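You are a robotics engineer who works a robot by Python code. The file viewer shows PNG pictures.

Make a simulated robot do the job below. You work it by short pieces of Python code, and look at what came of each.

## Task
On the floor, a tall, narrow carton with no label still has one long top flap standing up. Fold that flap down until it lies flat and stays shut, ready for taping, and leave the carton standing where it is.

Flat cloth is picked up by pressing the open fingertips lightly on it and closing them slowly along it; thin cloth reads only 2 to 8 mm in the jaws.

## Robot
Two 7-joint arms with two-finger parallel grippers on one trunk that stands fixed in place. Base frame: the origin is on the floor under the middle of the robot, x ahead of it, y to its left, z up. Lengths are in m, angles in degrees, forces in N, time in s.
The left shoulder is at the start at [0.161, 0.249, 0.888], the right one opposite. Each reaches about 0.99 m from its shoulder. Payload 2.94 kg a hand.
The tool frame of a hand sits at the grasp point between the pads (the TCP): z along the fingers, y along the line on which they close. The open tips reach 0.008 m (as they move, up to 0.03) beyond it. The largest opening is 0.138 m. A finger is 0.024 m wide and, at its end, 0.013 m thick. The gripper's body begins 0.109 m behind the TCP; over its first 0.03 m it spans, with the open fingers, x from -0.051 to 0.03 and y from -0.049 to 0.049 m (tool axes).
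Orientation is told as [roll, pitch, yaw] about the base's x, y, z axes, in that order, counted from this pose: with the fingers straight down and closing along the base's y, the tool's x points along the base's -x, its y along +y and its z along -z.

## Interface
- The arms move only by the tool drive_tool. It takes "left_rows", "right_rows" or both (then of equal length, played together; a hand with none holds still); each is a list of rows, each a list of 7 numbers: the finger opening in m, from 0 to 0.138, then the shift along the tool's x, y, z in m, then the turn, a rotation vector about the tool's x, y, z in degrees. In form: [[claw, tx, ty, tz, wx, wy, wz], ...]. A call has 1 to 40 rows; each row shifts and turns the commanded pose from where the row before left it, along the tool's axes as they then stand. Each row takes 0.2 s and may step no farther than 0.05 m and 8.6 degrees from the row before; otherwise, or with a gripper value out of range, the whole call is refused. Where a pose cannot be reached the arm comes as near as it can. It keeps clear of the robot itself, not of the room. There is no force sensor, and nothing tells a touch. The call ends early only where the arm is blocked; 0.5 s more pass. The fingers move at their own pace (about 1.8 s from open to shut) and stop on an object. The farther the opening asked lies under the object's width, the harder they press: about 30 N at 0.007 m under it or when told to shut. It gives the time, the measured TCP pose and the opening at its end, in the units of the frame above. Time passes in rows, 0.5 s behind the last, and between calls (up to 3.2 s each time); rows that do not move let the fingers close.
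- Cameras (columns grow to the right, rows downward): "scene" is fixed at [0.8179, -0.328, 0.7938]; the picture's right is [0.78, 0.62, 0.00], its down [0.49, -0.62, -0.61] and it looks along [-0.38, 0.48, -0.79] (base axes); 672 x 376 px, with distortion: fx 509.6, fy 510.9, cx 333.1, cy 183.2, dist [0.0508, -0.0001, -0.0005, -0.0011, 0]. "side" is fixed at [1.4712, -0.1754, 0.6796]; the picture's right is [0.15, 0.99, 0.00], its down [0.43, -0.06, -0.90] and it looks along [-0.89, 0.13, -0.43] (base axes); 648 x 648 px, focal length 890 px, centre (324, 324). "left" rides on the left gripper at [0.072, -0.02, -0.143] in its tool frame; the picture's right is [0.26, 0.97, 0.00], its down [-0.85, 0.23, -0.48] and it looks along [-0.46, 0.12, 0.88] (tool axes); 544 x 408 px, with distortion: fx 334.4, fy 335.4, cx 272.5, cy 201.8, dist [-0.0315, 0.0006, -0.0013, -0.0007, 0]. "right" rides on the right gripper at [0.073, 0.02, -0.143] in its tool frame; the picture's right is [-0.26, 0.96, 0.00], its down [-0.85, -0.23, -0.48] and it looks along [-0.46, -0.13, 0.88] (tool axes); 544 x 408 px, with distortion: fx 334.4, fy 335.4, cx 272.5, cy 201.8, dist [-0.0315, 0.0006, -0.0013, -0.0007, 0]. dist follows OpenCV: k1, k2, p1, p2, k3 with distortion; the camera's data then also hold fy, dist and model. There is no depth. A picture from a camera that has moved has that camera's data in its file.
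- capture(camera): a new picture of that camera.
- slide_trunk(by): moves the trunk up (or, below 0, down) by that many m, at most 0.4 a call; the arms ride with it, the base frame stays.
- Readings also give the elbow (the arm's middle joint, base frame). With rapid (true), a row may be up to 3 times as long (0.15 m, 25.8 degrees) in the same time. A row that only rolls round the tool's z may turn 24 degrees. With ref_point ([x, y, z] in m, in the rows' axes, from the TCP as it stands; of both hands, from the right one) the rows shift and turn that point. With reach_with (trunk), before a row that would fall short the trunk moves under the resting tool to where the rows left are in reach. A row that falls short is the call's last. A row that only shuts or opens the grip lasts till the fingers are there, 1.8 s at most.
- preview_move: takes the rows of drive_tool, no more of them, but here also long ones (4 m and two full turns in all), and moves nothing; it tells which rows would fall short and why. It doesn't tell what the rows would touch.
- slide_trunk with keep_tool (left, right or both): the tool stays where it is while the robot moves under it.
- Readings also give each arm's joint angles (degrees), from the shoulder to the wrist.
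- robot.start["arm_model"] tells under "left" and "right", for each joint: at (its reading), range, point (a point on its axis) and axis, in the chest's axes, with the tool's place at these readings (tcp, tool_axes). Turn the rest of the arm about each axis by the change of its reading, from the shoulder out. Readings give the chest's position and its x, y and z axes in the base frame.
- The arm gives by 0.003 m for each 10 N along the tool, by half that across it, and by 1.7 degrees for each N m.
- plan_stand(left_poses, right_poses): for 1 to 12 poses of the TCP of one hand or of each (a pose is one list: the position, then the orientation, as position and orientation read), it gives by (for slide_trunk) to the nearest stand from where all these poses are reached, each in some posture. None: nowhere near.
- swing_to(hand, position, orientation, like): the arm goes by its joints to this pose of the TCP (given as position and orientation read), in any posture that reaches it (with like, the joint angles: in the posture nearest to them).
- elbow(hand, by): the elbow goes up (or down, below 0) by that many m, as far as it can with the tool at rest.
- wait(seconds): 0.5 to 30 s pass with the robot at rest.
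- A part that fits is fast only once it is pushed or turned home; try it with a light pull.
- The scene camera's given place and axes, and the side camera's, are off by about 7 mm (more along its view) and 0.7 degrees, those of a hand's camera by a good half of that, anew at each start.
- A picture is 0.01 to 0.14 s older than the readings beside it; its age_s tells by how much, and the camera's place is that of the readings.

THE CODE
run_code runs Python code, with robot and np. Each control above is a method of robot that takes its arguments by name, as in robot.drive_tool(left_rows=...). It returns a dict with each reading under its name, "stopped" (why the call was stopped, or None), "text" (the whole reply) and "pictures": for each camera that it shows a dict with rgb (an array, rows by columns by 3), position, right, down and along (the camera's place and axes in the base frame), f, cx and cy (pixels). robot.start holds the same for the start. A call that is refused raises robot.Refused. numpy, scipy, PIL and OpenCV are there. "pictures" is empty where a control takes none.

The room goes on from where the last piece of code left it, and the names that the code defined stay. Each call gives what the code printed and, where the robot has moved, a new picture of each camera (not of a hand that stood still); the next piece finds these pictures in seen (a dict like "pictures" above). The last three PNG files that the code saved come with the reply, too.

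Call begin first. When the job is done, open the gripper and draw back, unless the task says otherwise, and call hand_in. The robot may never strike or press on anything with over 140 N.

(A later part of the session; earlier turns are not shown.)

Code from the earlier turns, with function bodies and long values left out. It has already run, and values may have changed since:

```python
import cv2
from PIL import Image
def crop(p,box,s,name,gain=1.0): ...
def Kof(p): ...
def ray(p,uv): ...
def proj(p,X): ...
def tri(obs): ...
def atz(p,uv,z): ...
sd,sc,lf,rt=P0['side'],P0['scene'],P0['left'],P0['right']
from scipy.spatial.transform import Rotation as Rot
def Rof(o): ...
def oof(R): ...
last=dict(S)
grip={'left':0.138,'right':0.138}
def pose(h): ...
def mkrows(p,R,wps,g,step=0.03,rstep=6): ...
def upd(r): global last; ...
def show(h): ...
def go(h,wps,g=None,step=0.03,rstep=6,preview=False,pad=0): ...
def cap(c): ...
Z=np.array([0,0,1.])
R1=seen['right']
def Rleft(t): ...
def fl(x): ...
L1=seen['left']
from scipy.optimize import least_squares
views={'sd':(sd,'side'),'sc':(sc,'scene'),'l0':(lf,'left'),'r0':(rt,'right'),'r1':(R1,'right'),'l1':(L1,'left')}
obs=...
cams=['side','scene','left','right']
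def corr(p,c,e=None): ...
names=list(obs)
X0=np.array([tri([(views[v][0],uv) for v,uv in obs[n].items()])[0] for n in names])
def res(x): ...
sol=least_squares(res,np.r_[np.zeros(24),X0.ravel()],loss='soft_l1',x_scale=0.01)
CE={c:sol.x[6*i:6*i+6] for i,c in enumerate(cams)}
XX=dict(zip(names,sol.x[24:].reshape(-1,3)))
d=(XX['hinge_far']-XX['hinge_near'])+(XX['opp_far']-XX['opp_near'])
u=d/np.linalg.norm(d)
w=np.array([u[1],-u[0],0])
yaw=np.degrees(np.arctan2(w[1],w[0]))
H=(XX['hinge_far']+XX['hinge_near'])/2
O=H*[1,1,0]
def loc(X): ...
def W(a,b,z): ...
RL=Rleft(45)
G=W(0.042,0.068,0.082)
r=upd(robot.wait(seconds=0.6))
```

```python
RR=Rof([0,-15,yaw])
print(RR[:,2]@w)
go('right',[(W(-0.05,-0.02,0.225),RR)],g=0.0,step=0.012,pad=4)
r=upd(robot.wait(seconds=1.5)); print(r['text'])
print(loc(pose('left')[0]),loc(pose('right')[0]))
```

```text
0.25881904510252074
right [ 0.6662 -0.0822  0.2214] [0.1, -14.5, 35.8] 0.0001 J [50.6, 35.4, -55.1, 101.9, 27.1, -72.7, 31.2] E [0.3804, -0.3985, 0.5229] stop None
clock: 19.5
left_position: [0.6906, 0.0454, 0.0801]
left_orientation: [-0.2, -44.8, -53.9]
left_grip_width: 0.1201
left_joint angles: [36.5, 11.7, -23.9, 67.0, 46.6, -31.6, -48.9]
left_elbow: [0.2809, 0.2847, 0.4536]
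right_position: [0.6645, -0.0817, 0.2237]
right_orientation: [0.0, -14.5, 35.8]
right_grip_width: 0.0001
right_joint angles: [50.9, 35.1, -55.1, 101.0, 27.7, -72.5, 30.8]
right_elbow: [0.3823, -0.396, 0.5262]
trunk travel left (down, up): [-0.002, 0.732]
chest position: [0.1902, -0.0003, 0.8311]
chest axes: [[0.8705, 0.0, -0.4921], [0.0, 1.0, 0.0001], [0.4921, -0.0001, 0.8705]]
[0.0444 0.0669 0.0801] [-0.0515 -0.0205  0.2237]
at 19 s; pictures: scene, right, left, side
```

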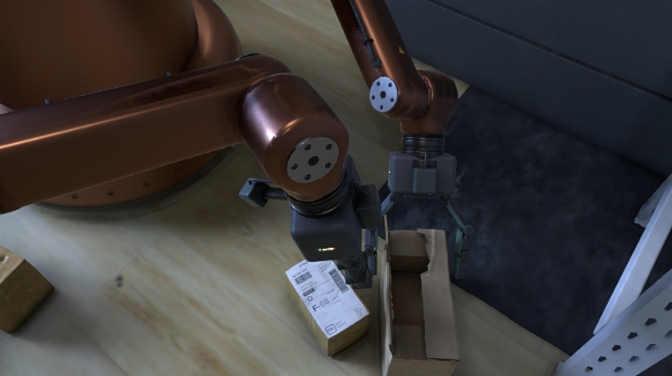

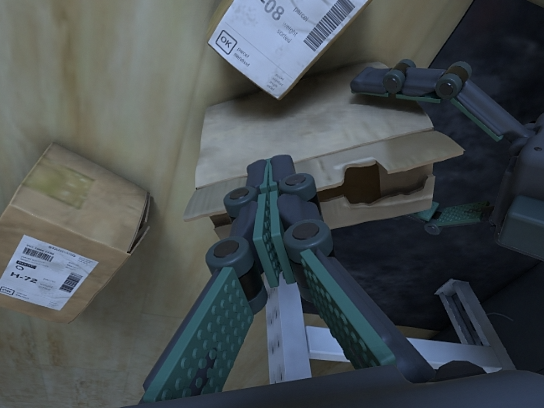

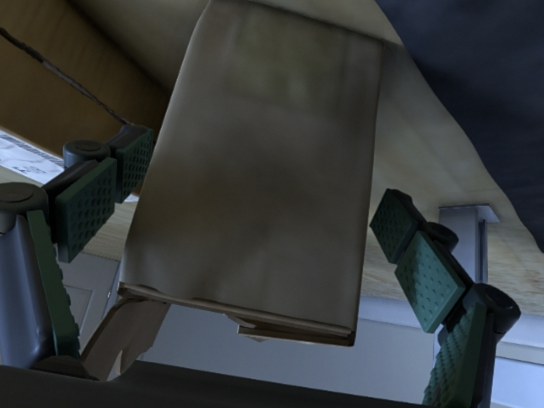

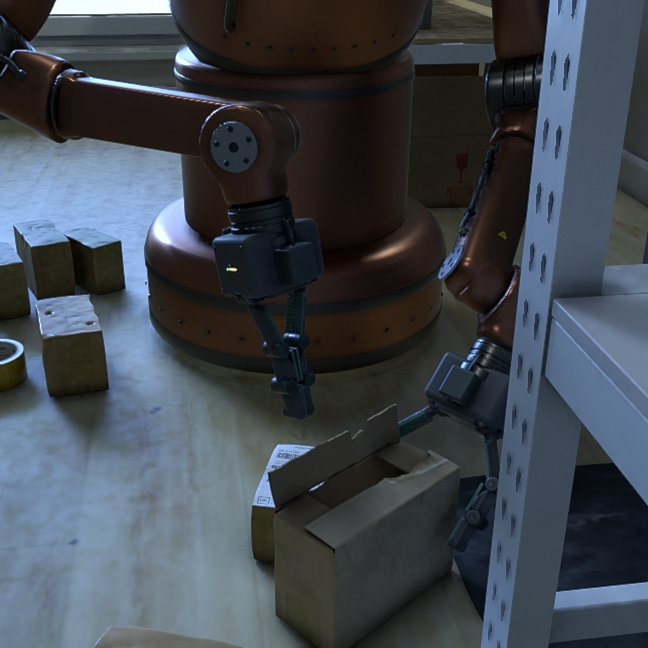

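```python
def overlay(p,c,pts,box,s,name,gain=1.1):
    crop(p,box,s,name,gain); im=np.array(Image.open(name)); q=corr(p,c)
    for X in pts:
        x,y=proj(q,X)[0]; cv2.circle(im,(int((x-box[0]+.5)*s),int((y-box[1]+.5)*s)),2,(255,0,0),-1)
    Image.fromarray(im).save(name)
p,R=pose('right')
pts=[p+R@np.array([x,0,z]) for x in(-.012,.012) for z in (0,.01,.02,.03)]
overlay(seen['side'],'side',pts,(250,330,350,450),8,'a.png',1.5)
overlay(seen['right'],'right',pts,(200,130,340,260),7,'b.png',1.2)
pts=[p+R@np.array([x,-.013,z]) for x in(-.012,.012) for z in (0,.01,.02,.03)]
overlay(seen['scene'],'scene',pts,(310,220,410,310),8,'c.png',1.3)
```

```text
at 19 s; pictures: a.png, b.png, c.png
```

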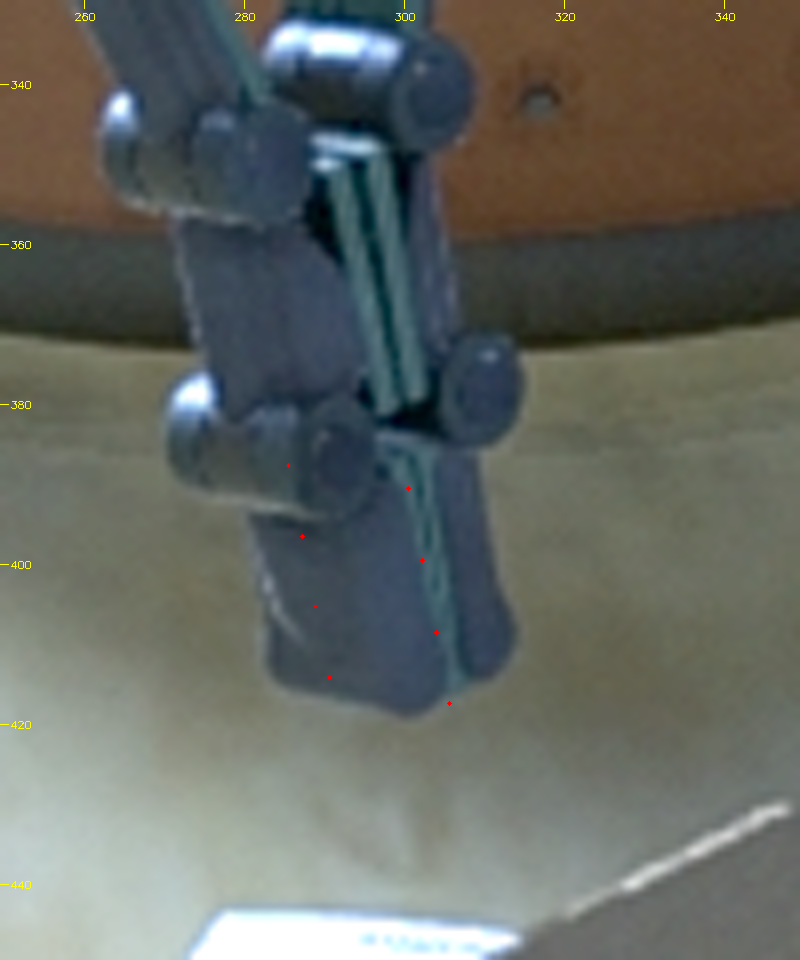

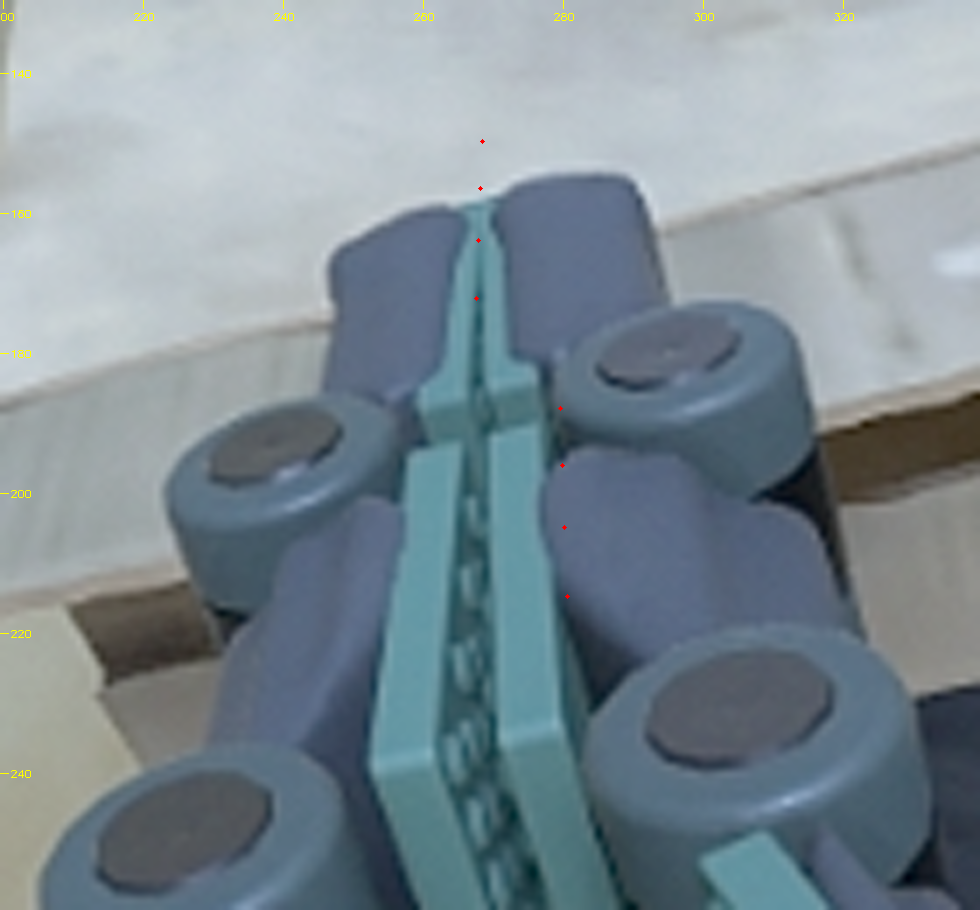

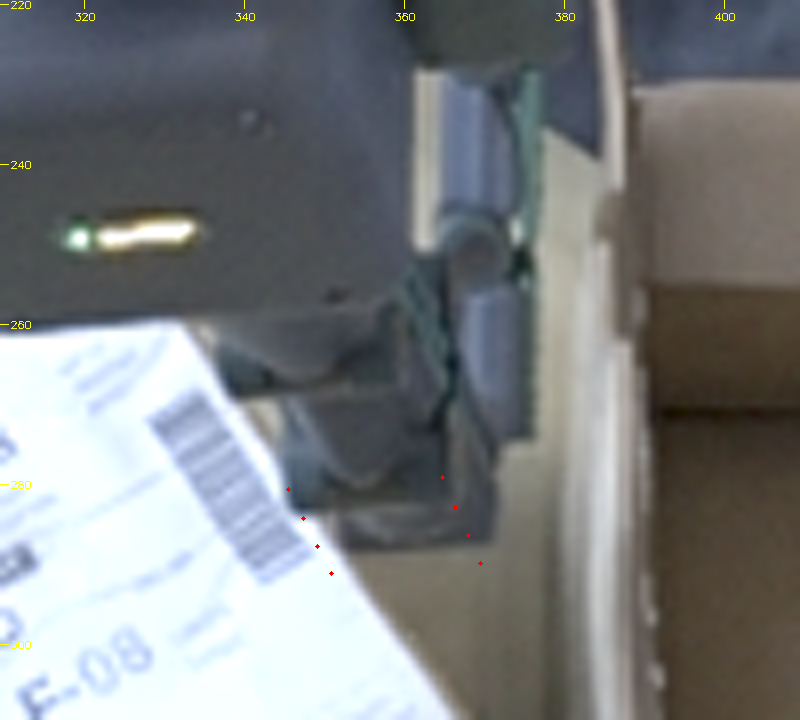

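```python
RR=Rof([0,-4,yaw]); TIP=np.array([0,0,0.027])
def tcp_for(a,b,z,R): return W(a,b,z)-R@TIP
def tip(): 
    p,R=pose('right'); return loc(p+R@TIP)
go('right',[(tcp_for(-0.032,-0.015,0.165,RR),RR),(tcp_for(0.035,-0.015,0.125,RR),RR)],preview=True)
go('right',[(tcp_for(-0.032,-0.015,0.165,RR),RR)],step=0.01,pad=2)
print(tip(),loc(pose('left')[0]))
go('left',[(W(0.042,0.067,0.080),RL)],g=0.095,pad=4)
print(tip(),loc(pose('left')[0]))
r=upd(robot.wait(seconds=1.5))
print(tip(),loc(pose('left')[0]),last['chest position'])
```

```text
every row is in reach
right [ 0.677  -0.0656  0.1922] [-0.2, -4.4, 36.5] 0.0001 J [57.9, 29.5, -58.0, 90.7, 34.3, -78.5, 29.2] E [0.4184, -0.3516, 0.5314] stop None
[-0.0298 -0.0149  0.1653] [0.0417 0.0666 0.0818]
left [0.6893 0.0462 0.0778] [-0.1, -44.6, -53.4] 0.0947 J [34.1, 11.7, -23.5, 71.3, 42.6, -31.6, -46.4] E [0.2655, 0.2881, 0.4529] stop None
[-0.0323 -0.0151  0.1649] [0.0438 0.0683 0.0778]
[-0.0294 -0.015   0.1632] [0.0438 0.0666 0.078 ] [0.2107, 0.001, 0.8298]
at 26 s; pictures: scene, right, left, side
```

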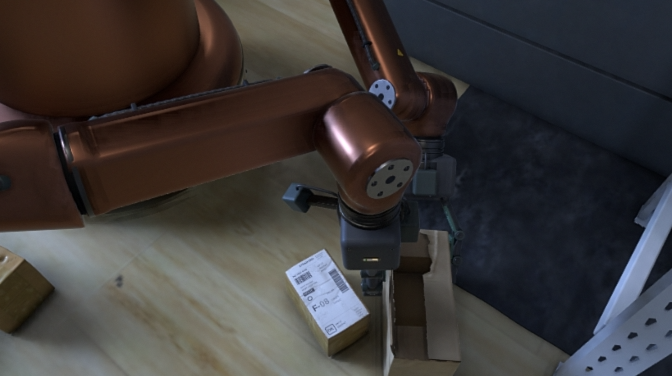

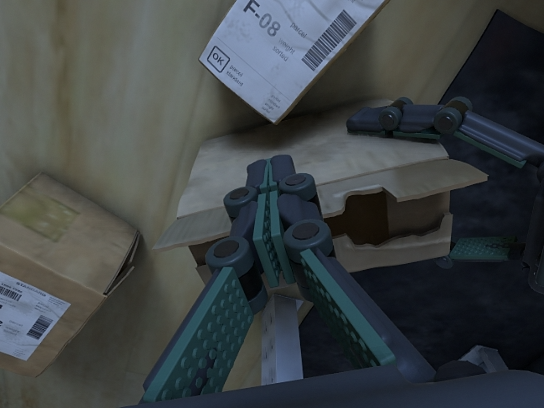

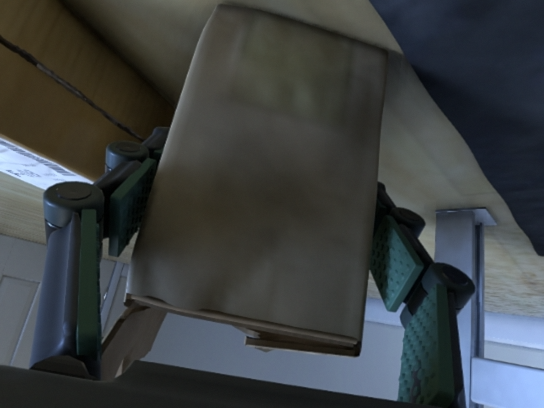

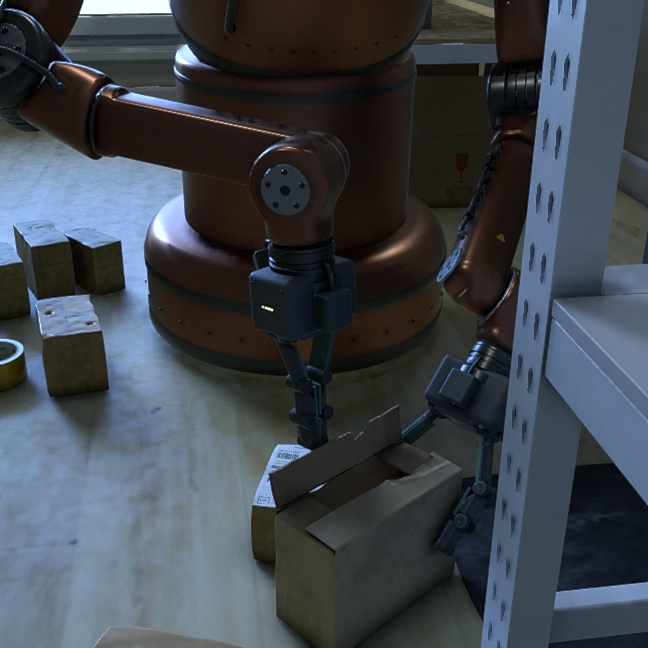

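```python
top=[XX[n] for n in names if n!='sbox']
overlay(seen['side'],'side',top,(240,380,500,648),4,'a.png',1.3)
overlay(seen['right'],'right',top,(140,80,544,300),3,'b.png',1.2)
overlay(seen['scene'],'scene',top,(340,196,500,376),5,'c.png',1.2)
```

```text
at 26 s; pictures: a.png, b.png, c.png
```

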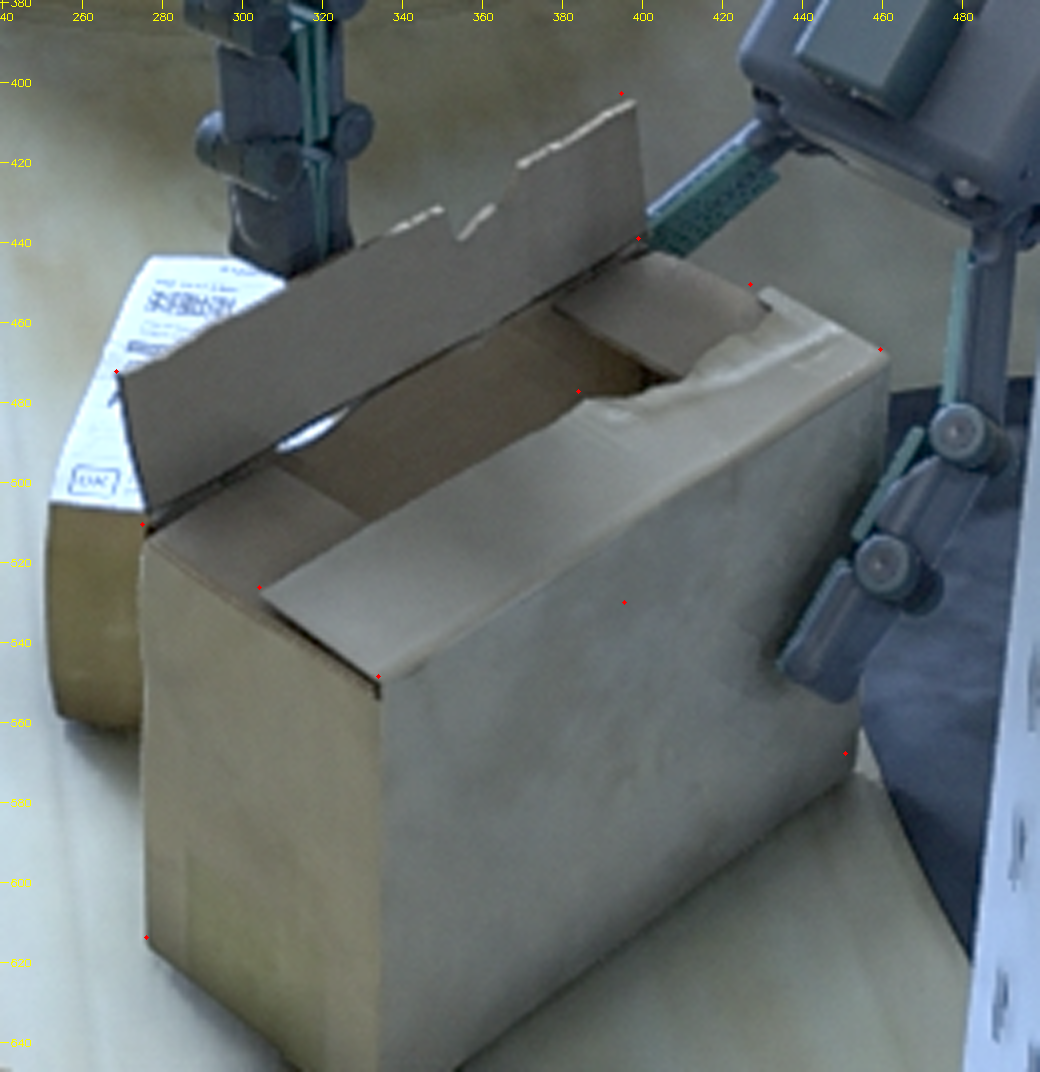

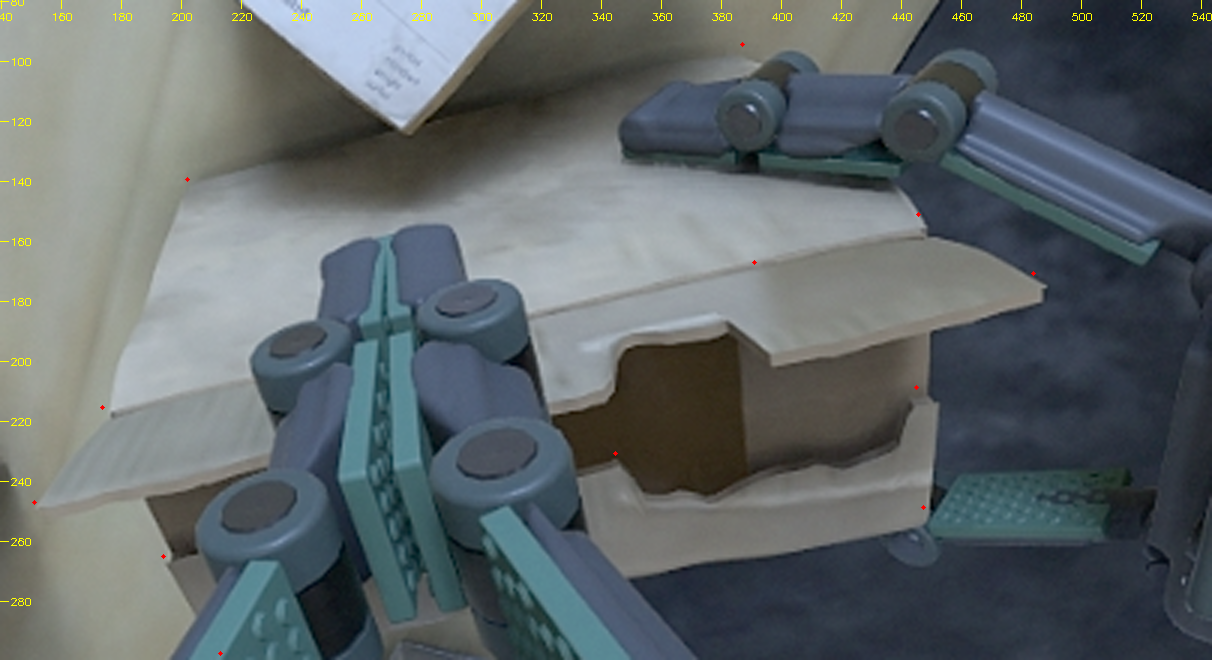

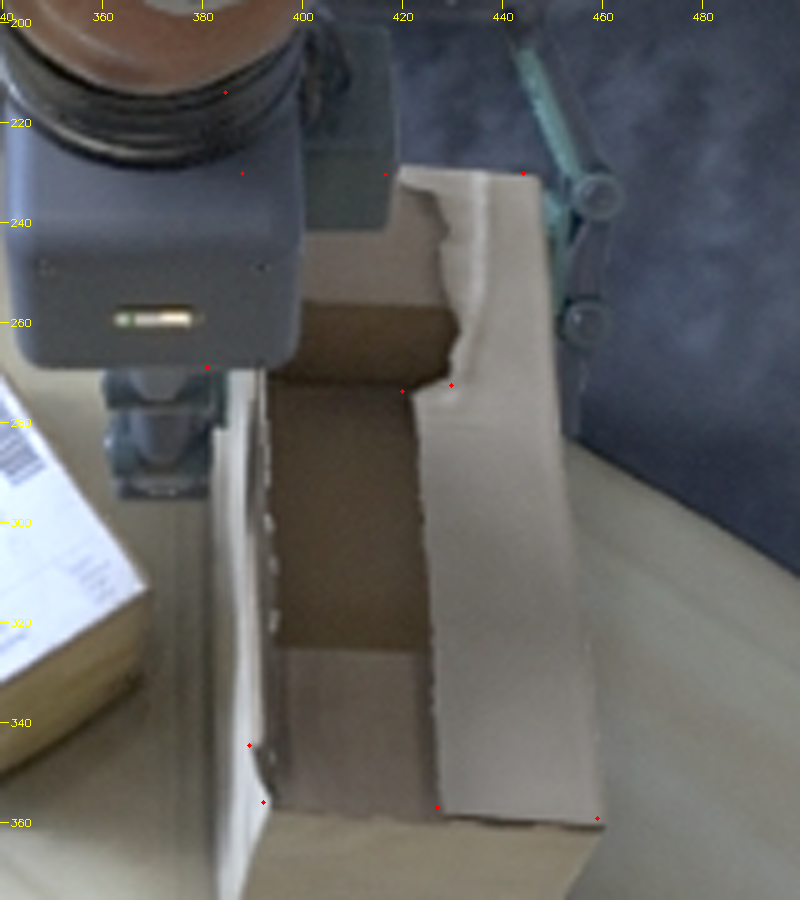

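```python
def setg(h,g,n=4):
    grip[h]=g
    r=upd(robot.drive_tool(**{h+'_rows':[[g,0,0,0,0,0,0]]*n})); print(h,g,'->',last[h+'_grip_width'],loc(pose(h)[0]),r['stopped'])
setg('left',0.088); setg('left',0.084); setg('left',0.080)
```

```text
left 0.088 -> 0.0885 [0.0436 0.067  0.0778] None
left 0.084 -> 0.0873 [0.0436 0.0664 0.0779] None
left 0.08 -> 0.0847 [0.0434 0.0668 0.0782] None
at 31 s; pictures: scene, left, side
```

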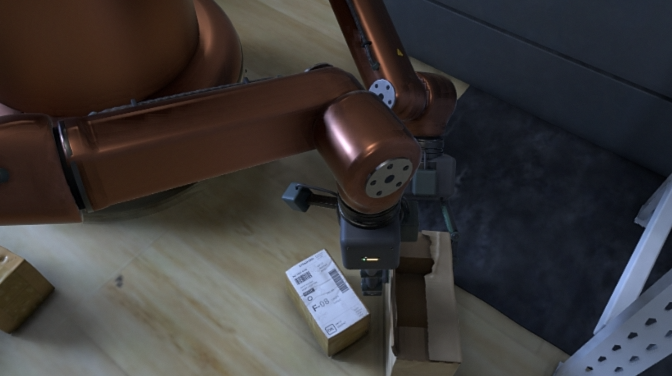

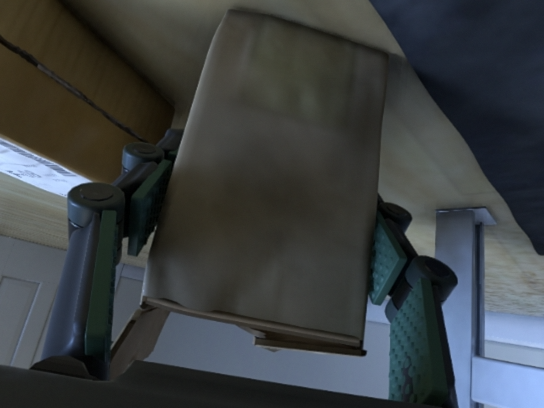

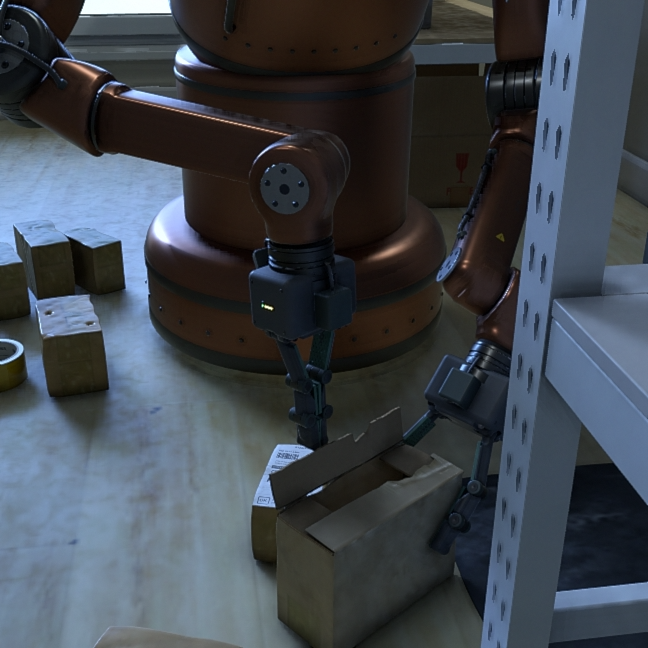

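```python
overlay(seen['side'],'side',top,(240,380,500,648),4,'a.png',1.3)
overlay(cap('right'),'right',top,(140,80,544,300),3,'b.png',1.2)
overlay(seen['left'],'left',top,(60,0,460,408),2.5,'c.png',1.5)
```

```text
at 31 s; pictures: a.png, b.png, c.png
```

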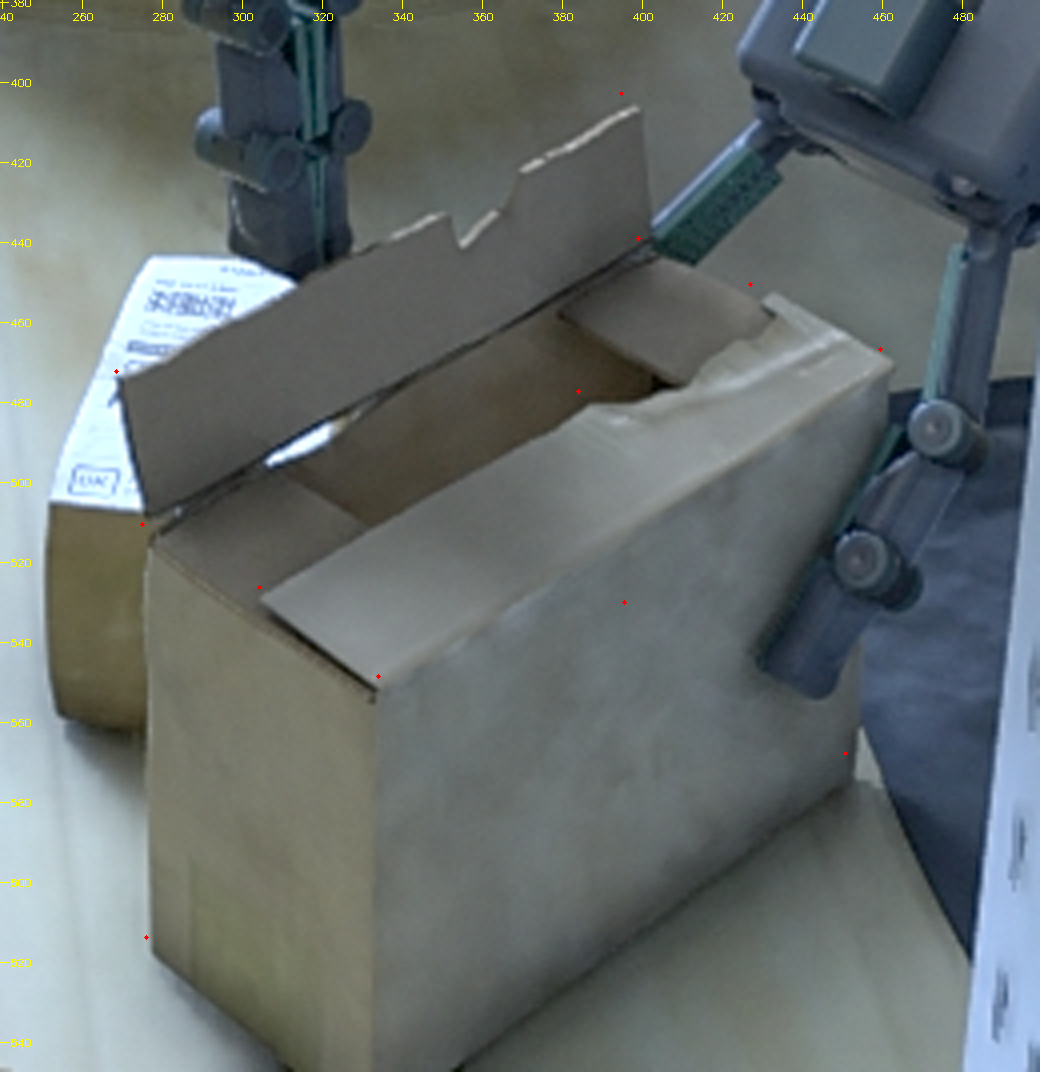

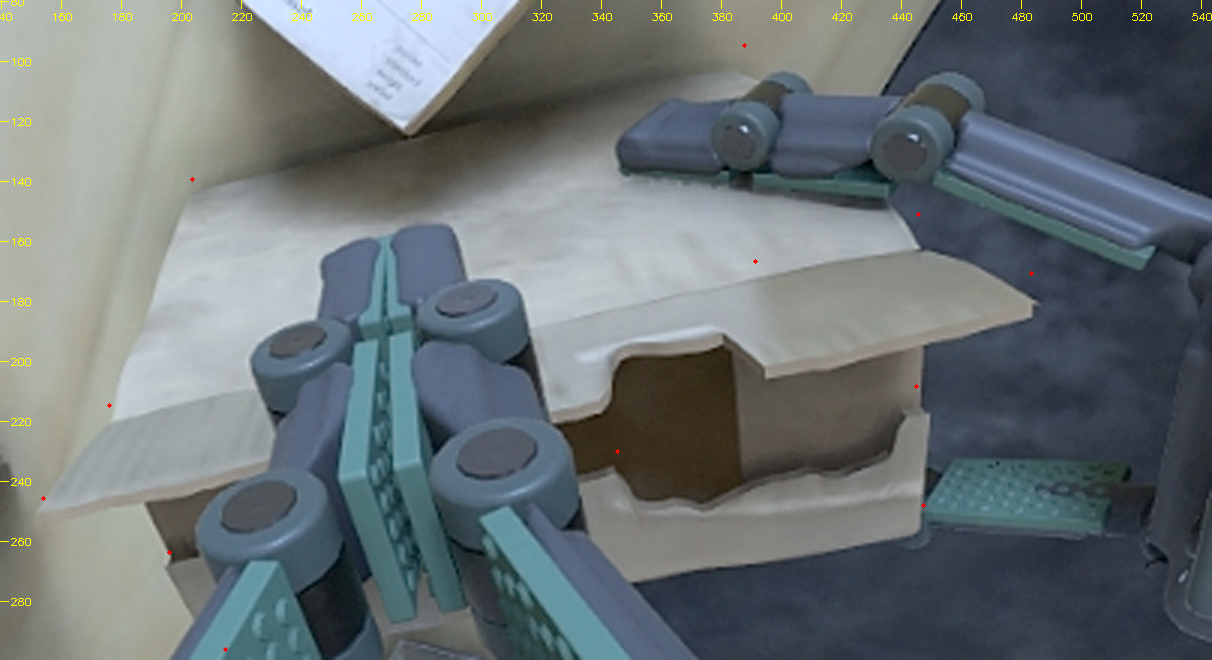

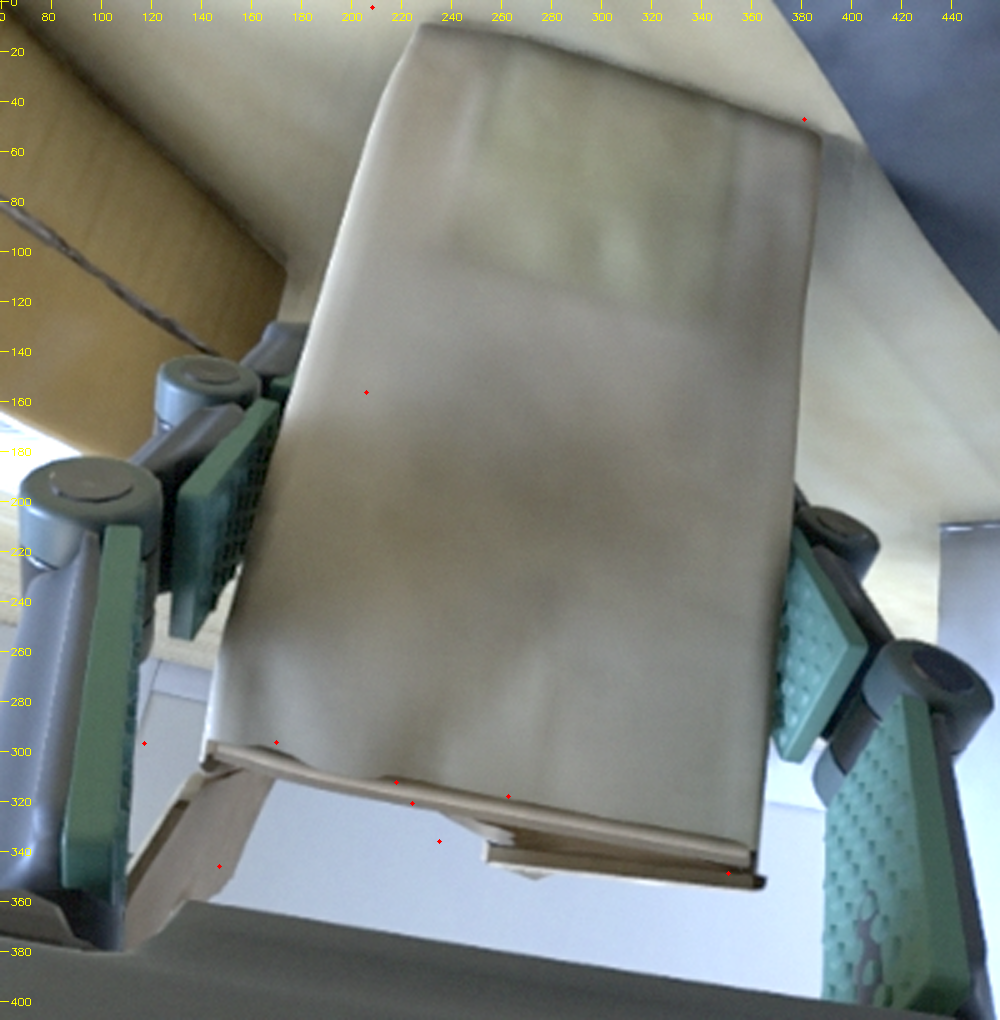

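```python
setg('left',0.085)
RR=Rof([0,0,yaw]); A0=0.003; B0=-0.012
def arc(th,r=0.030,t=0.003):
    th=np.radians(th)
    return tcp_for(A0+r*np.cos(th)-t*np.sin(th)-0.011,B0,0.135+r*np.sin(th)+t*np.cos(th),RR)
wps=[(arc(t),RR) for t in (105,90,75,60,50)]
go('right',wps+[(tcp_for(0.035,B0,0.125,RR),RR)],preview=True)
go('right',wps,step=0.004,pad=1)
print(tip(),loc(pose('left')[0]))
crop(cap('side'),(240,380,500,648),4,'a.png',1.3)
```

```text
left 0.085 -> 0.0858 [0.0435 0.0666 0.0782] None
every row is in reach
right [ 0.7073 -0.0408  0.1876] [0.0, 0.3, 36.4] 0.0001 J [63.0, 24.8, -57.8, 85.1, 36.3, -83.1, 28.8] E [0.4428, -0.3139, 0.5378] stop None
[ 0.0071 -0.0126  0.1606] [0.0434 0.0657 0.0776]
at 38 s; pictures: scene, right, side, a.png
```

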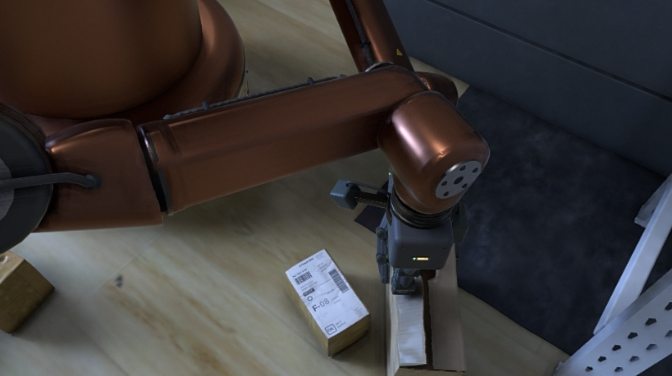

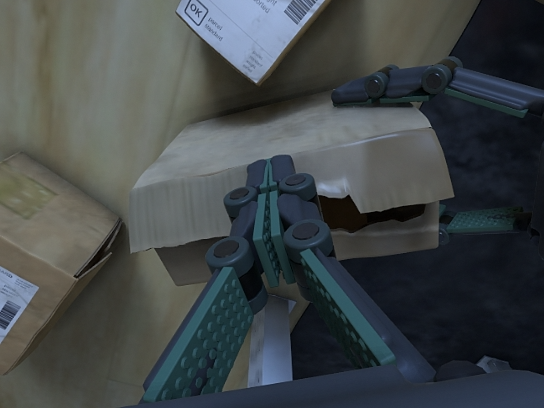

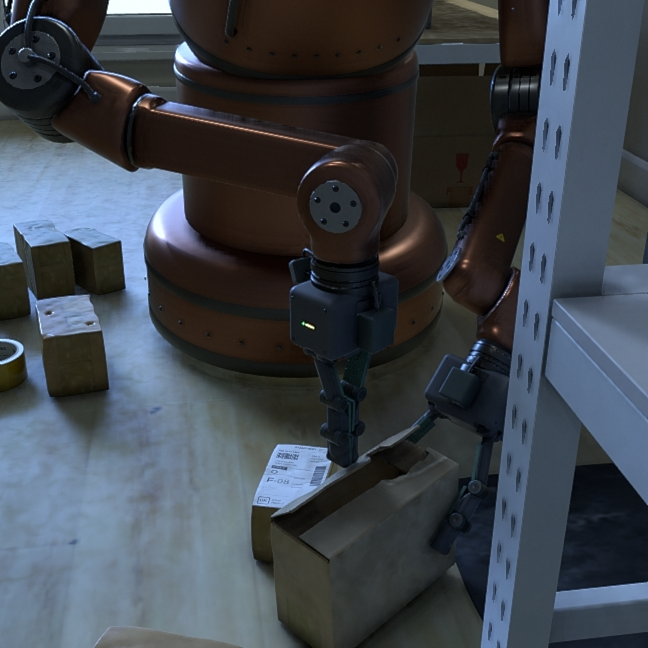

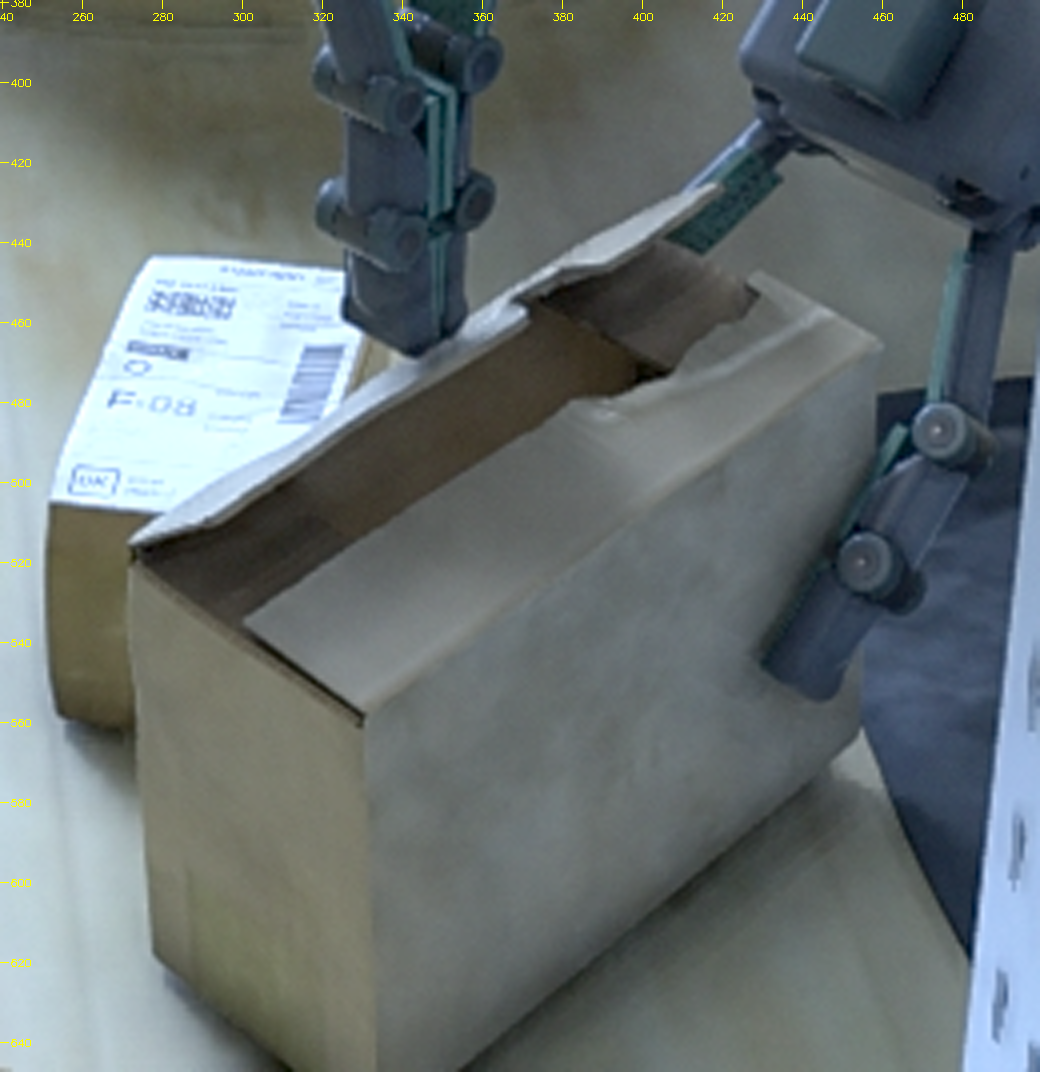

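```python
l=cap('left')
overlay(l,'left',top,(60,0,460,408),2.5,'c.png',1.5)
overlay(seen['right'],'right',top,(110,70,544,310),2.6,'b.png',1.2)
overlay(seen['scene'],'scene',top,(340,196,500,376),5,'a.png',1.2)
print(last['text'])
```

```text
clock: 37.9
left_position: [0.6905, 0.0438, 0.0776]
left_orientation: [-0.3, -44.9, -53.5]
left_grip_width: 0.0858
left_joint angles: [32.3, 12.0, -23.5, 75.1, 40.7, -31.8, -45.4]
left_elbow: [0.2566, 0.2924, 0.449]
right_position: [0.7073, -0.0408, 0.1876]
right_orientation: [0.0, 0.3, 36.4]
right_grip_width: 0.0001
right_joint angles: [63.0, 24.8, -57.8, 85.1, 36.3, -83.1, 28.8]
right_elbow: [0.4428, -0.3139, 0.5378]
right joints allow a turn about the tool's z of: [180.0, -210.0]
trunk travel left (down, up): [-0.002, 0.732]
chest position: [0.2392, -0.0002, 0.8291]
chest axes: [[0.8387, 0.0, -0.5446], [0.0, 1.0, -0.0001], [0.5446, 0.0001, 0.8387]]
at 39 s; pictures: c.png, b.png, a.png
```

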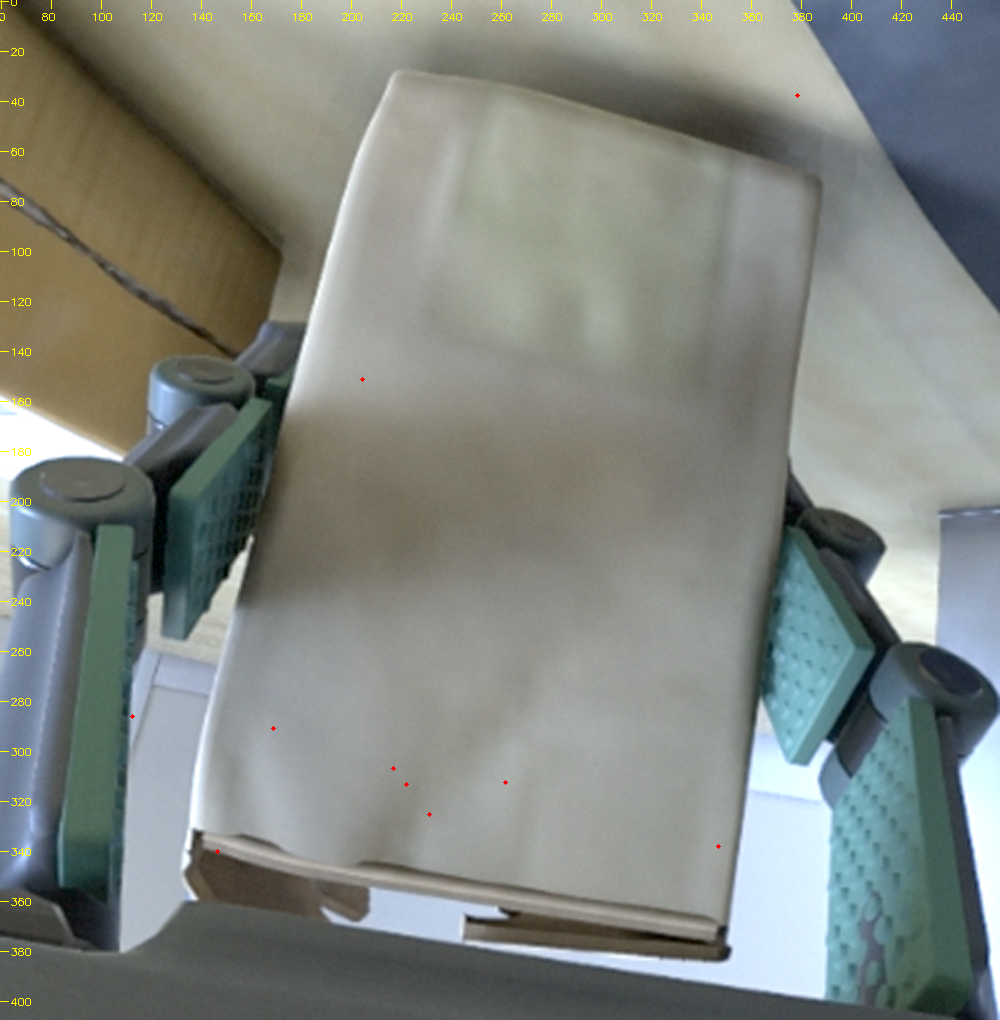

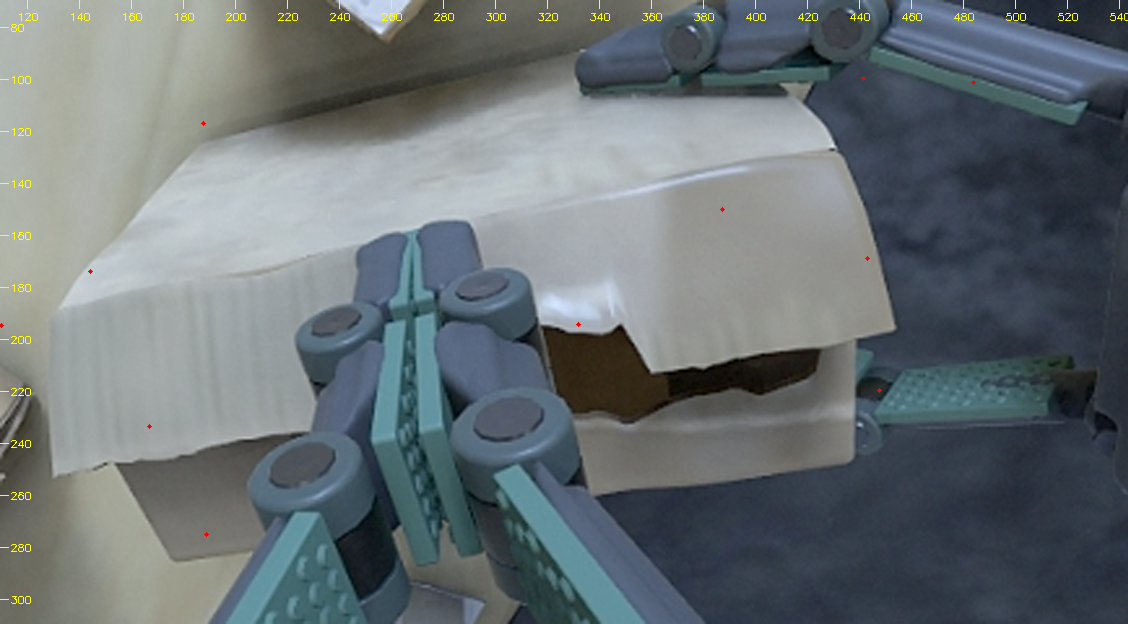

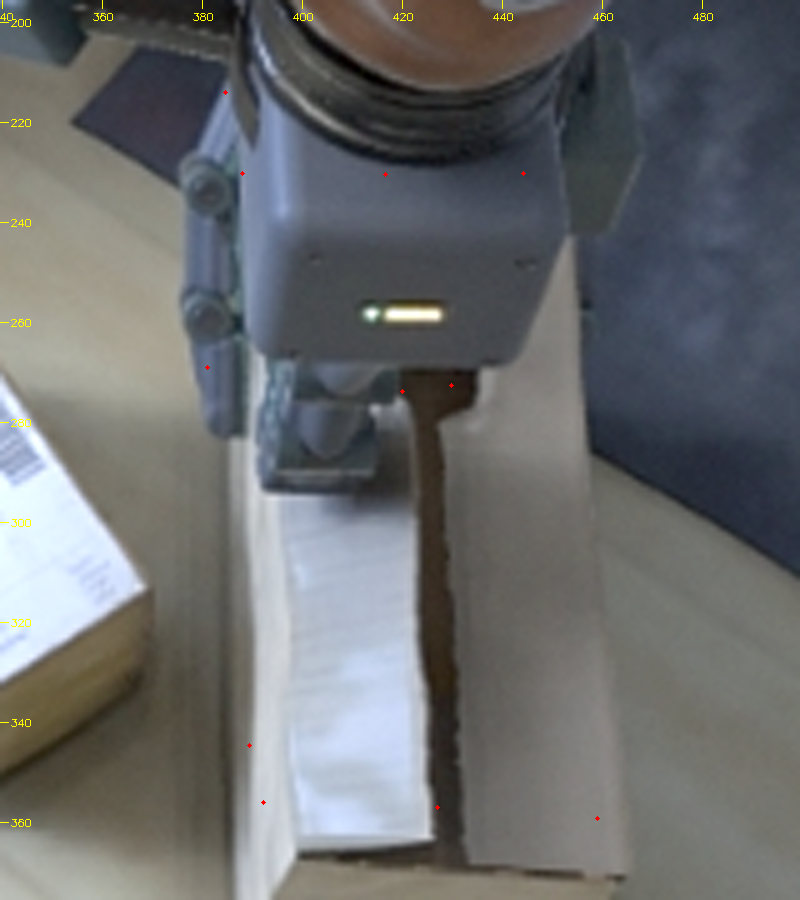

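```python
p,R=pose('left')
go('left',[(p-0.009*Z+0.004*u,R)],step=0.002,pad=2)
setg('left',0.091,5)
print(tip(),loc(pose('left')[0]))
overlay(cap('left'),'left',top,(60,0,460,408),2.5,'c.png',1.5)
overlay(cap('side'),'side',top,(240,380,500,648),4,'a.png',1.3)
```

```text
left [0.6883 0.0473 0.0678] [-0.2, -45.0, -53.6] 0.0858 J [33.2, 11.8, -23.1, 72.1, 43.7, -30.7, -48.7] E [0.261, 0.291, 0.4525] stop None
left 0.091 -> 0.0907 [0.0434 0.0708 0.0677] None
[ 0.006  -0.0147  0.1586] [0.0434 0.0708 0.0677]
at 43 s; pictures: scene, right, left, side, c.png, a.png
```

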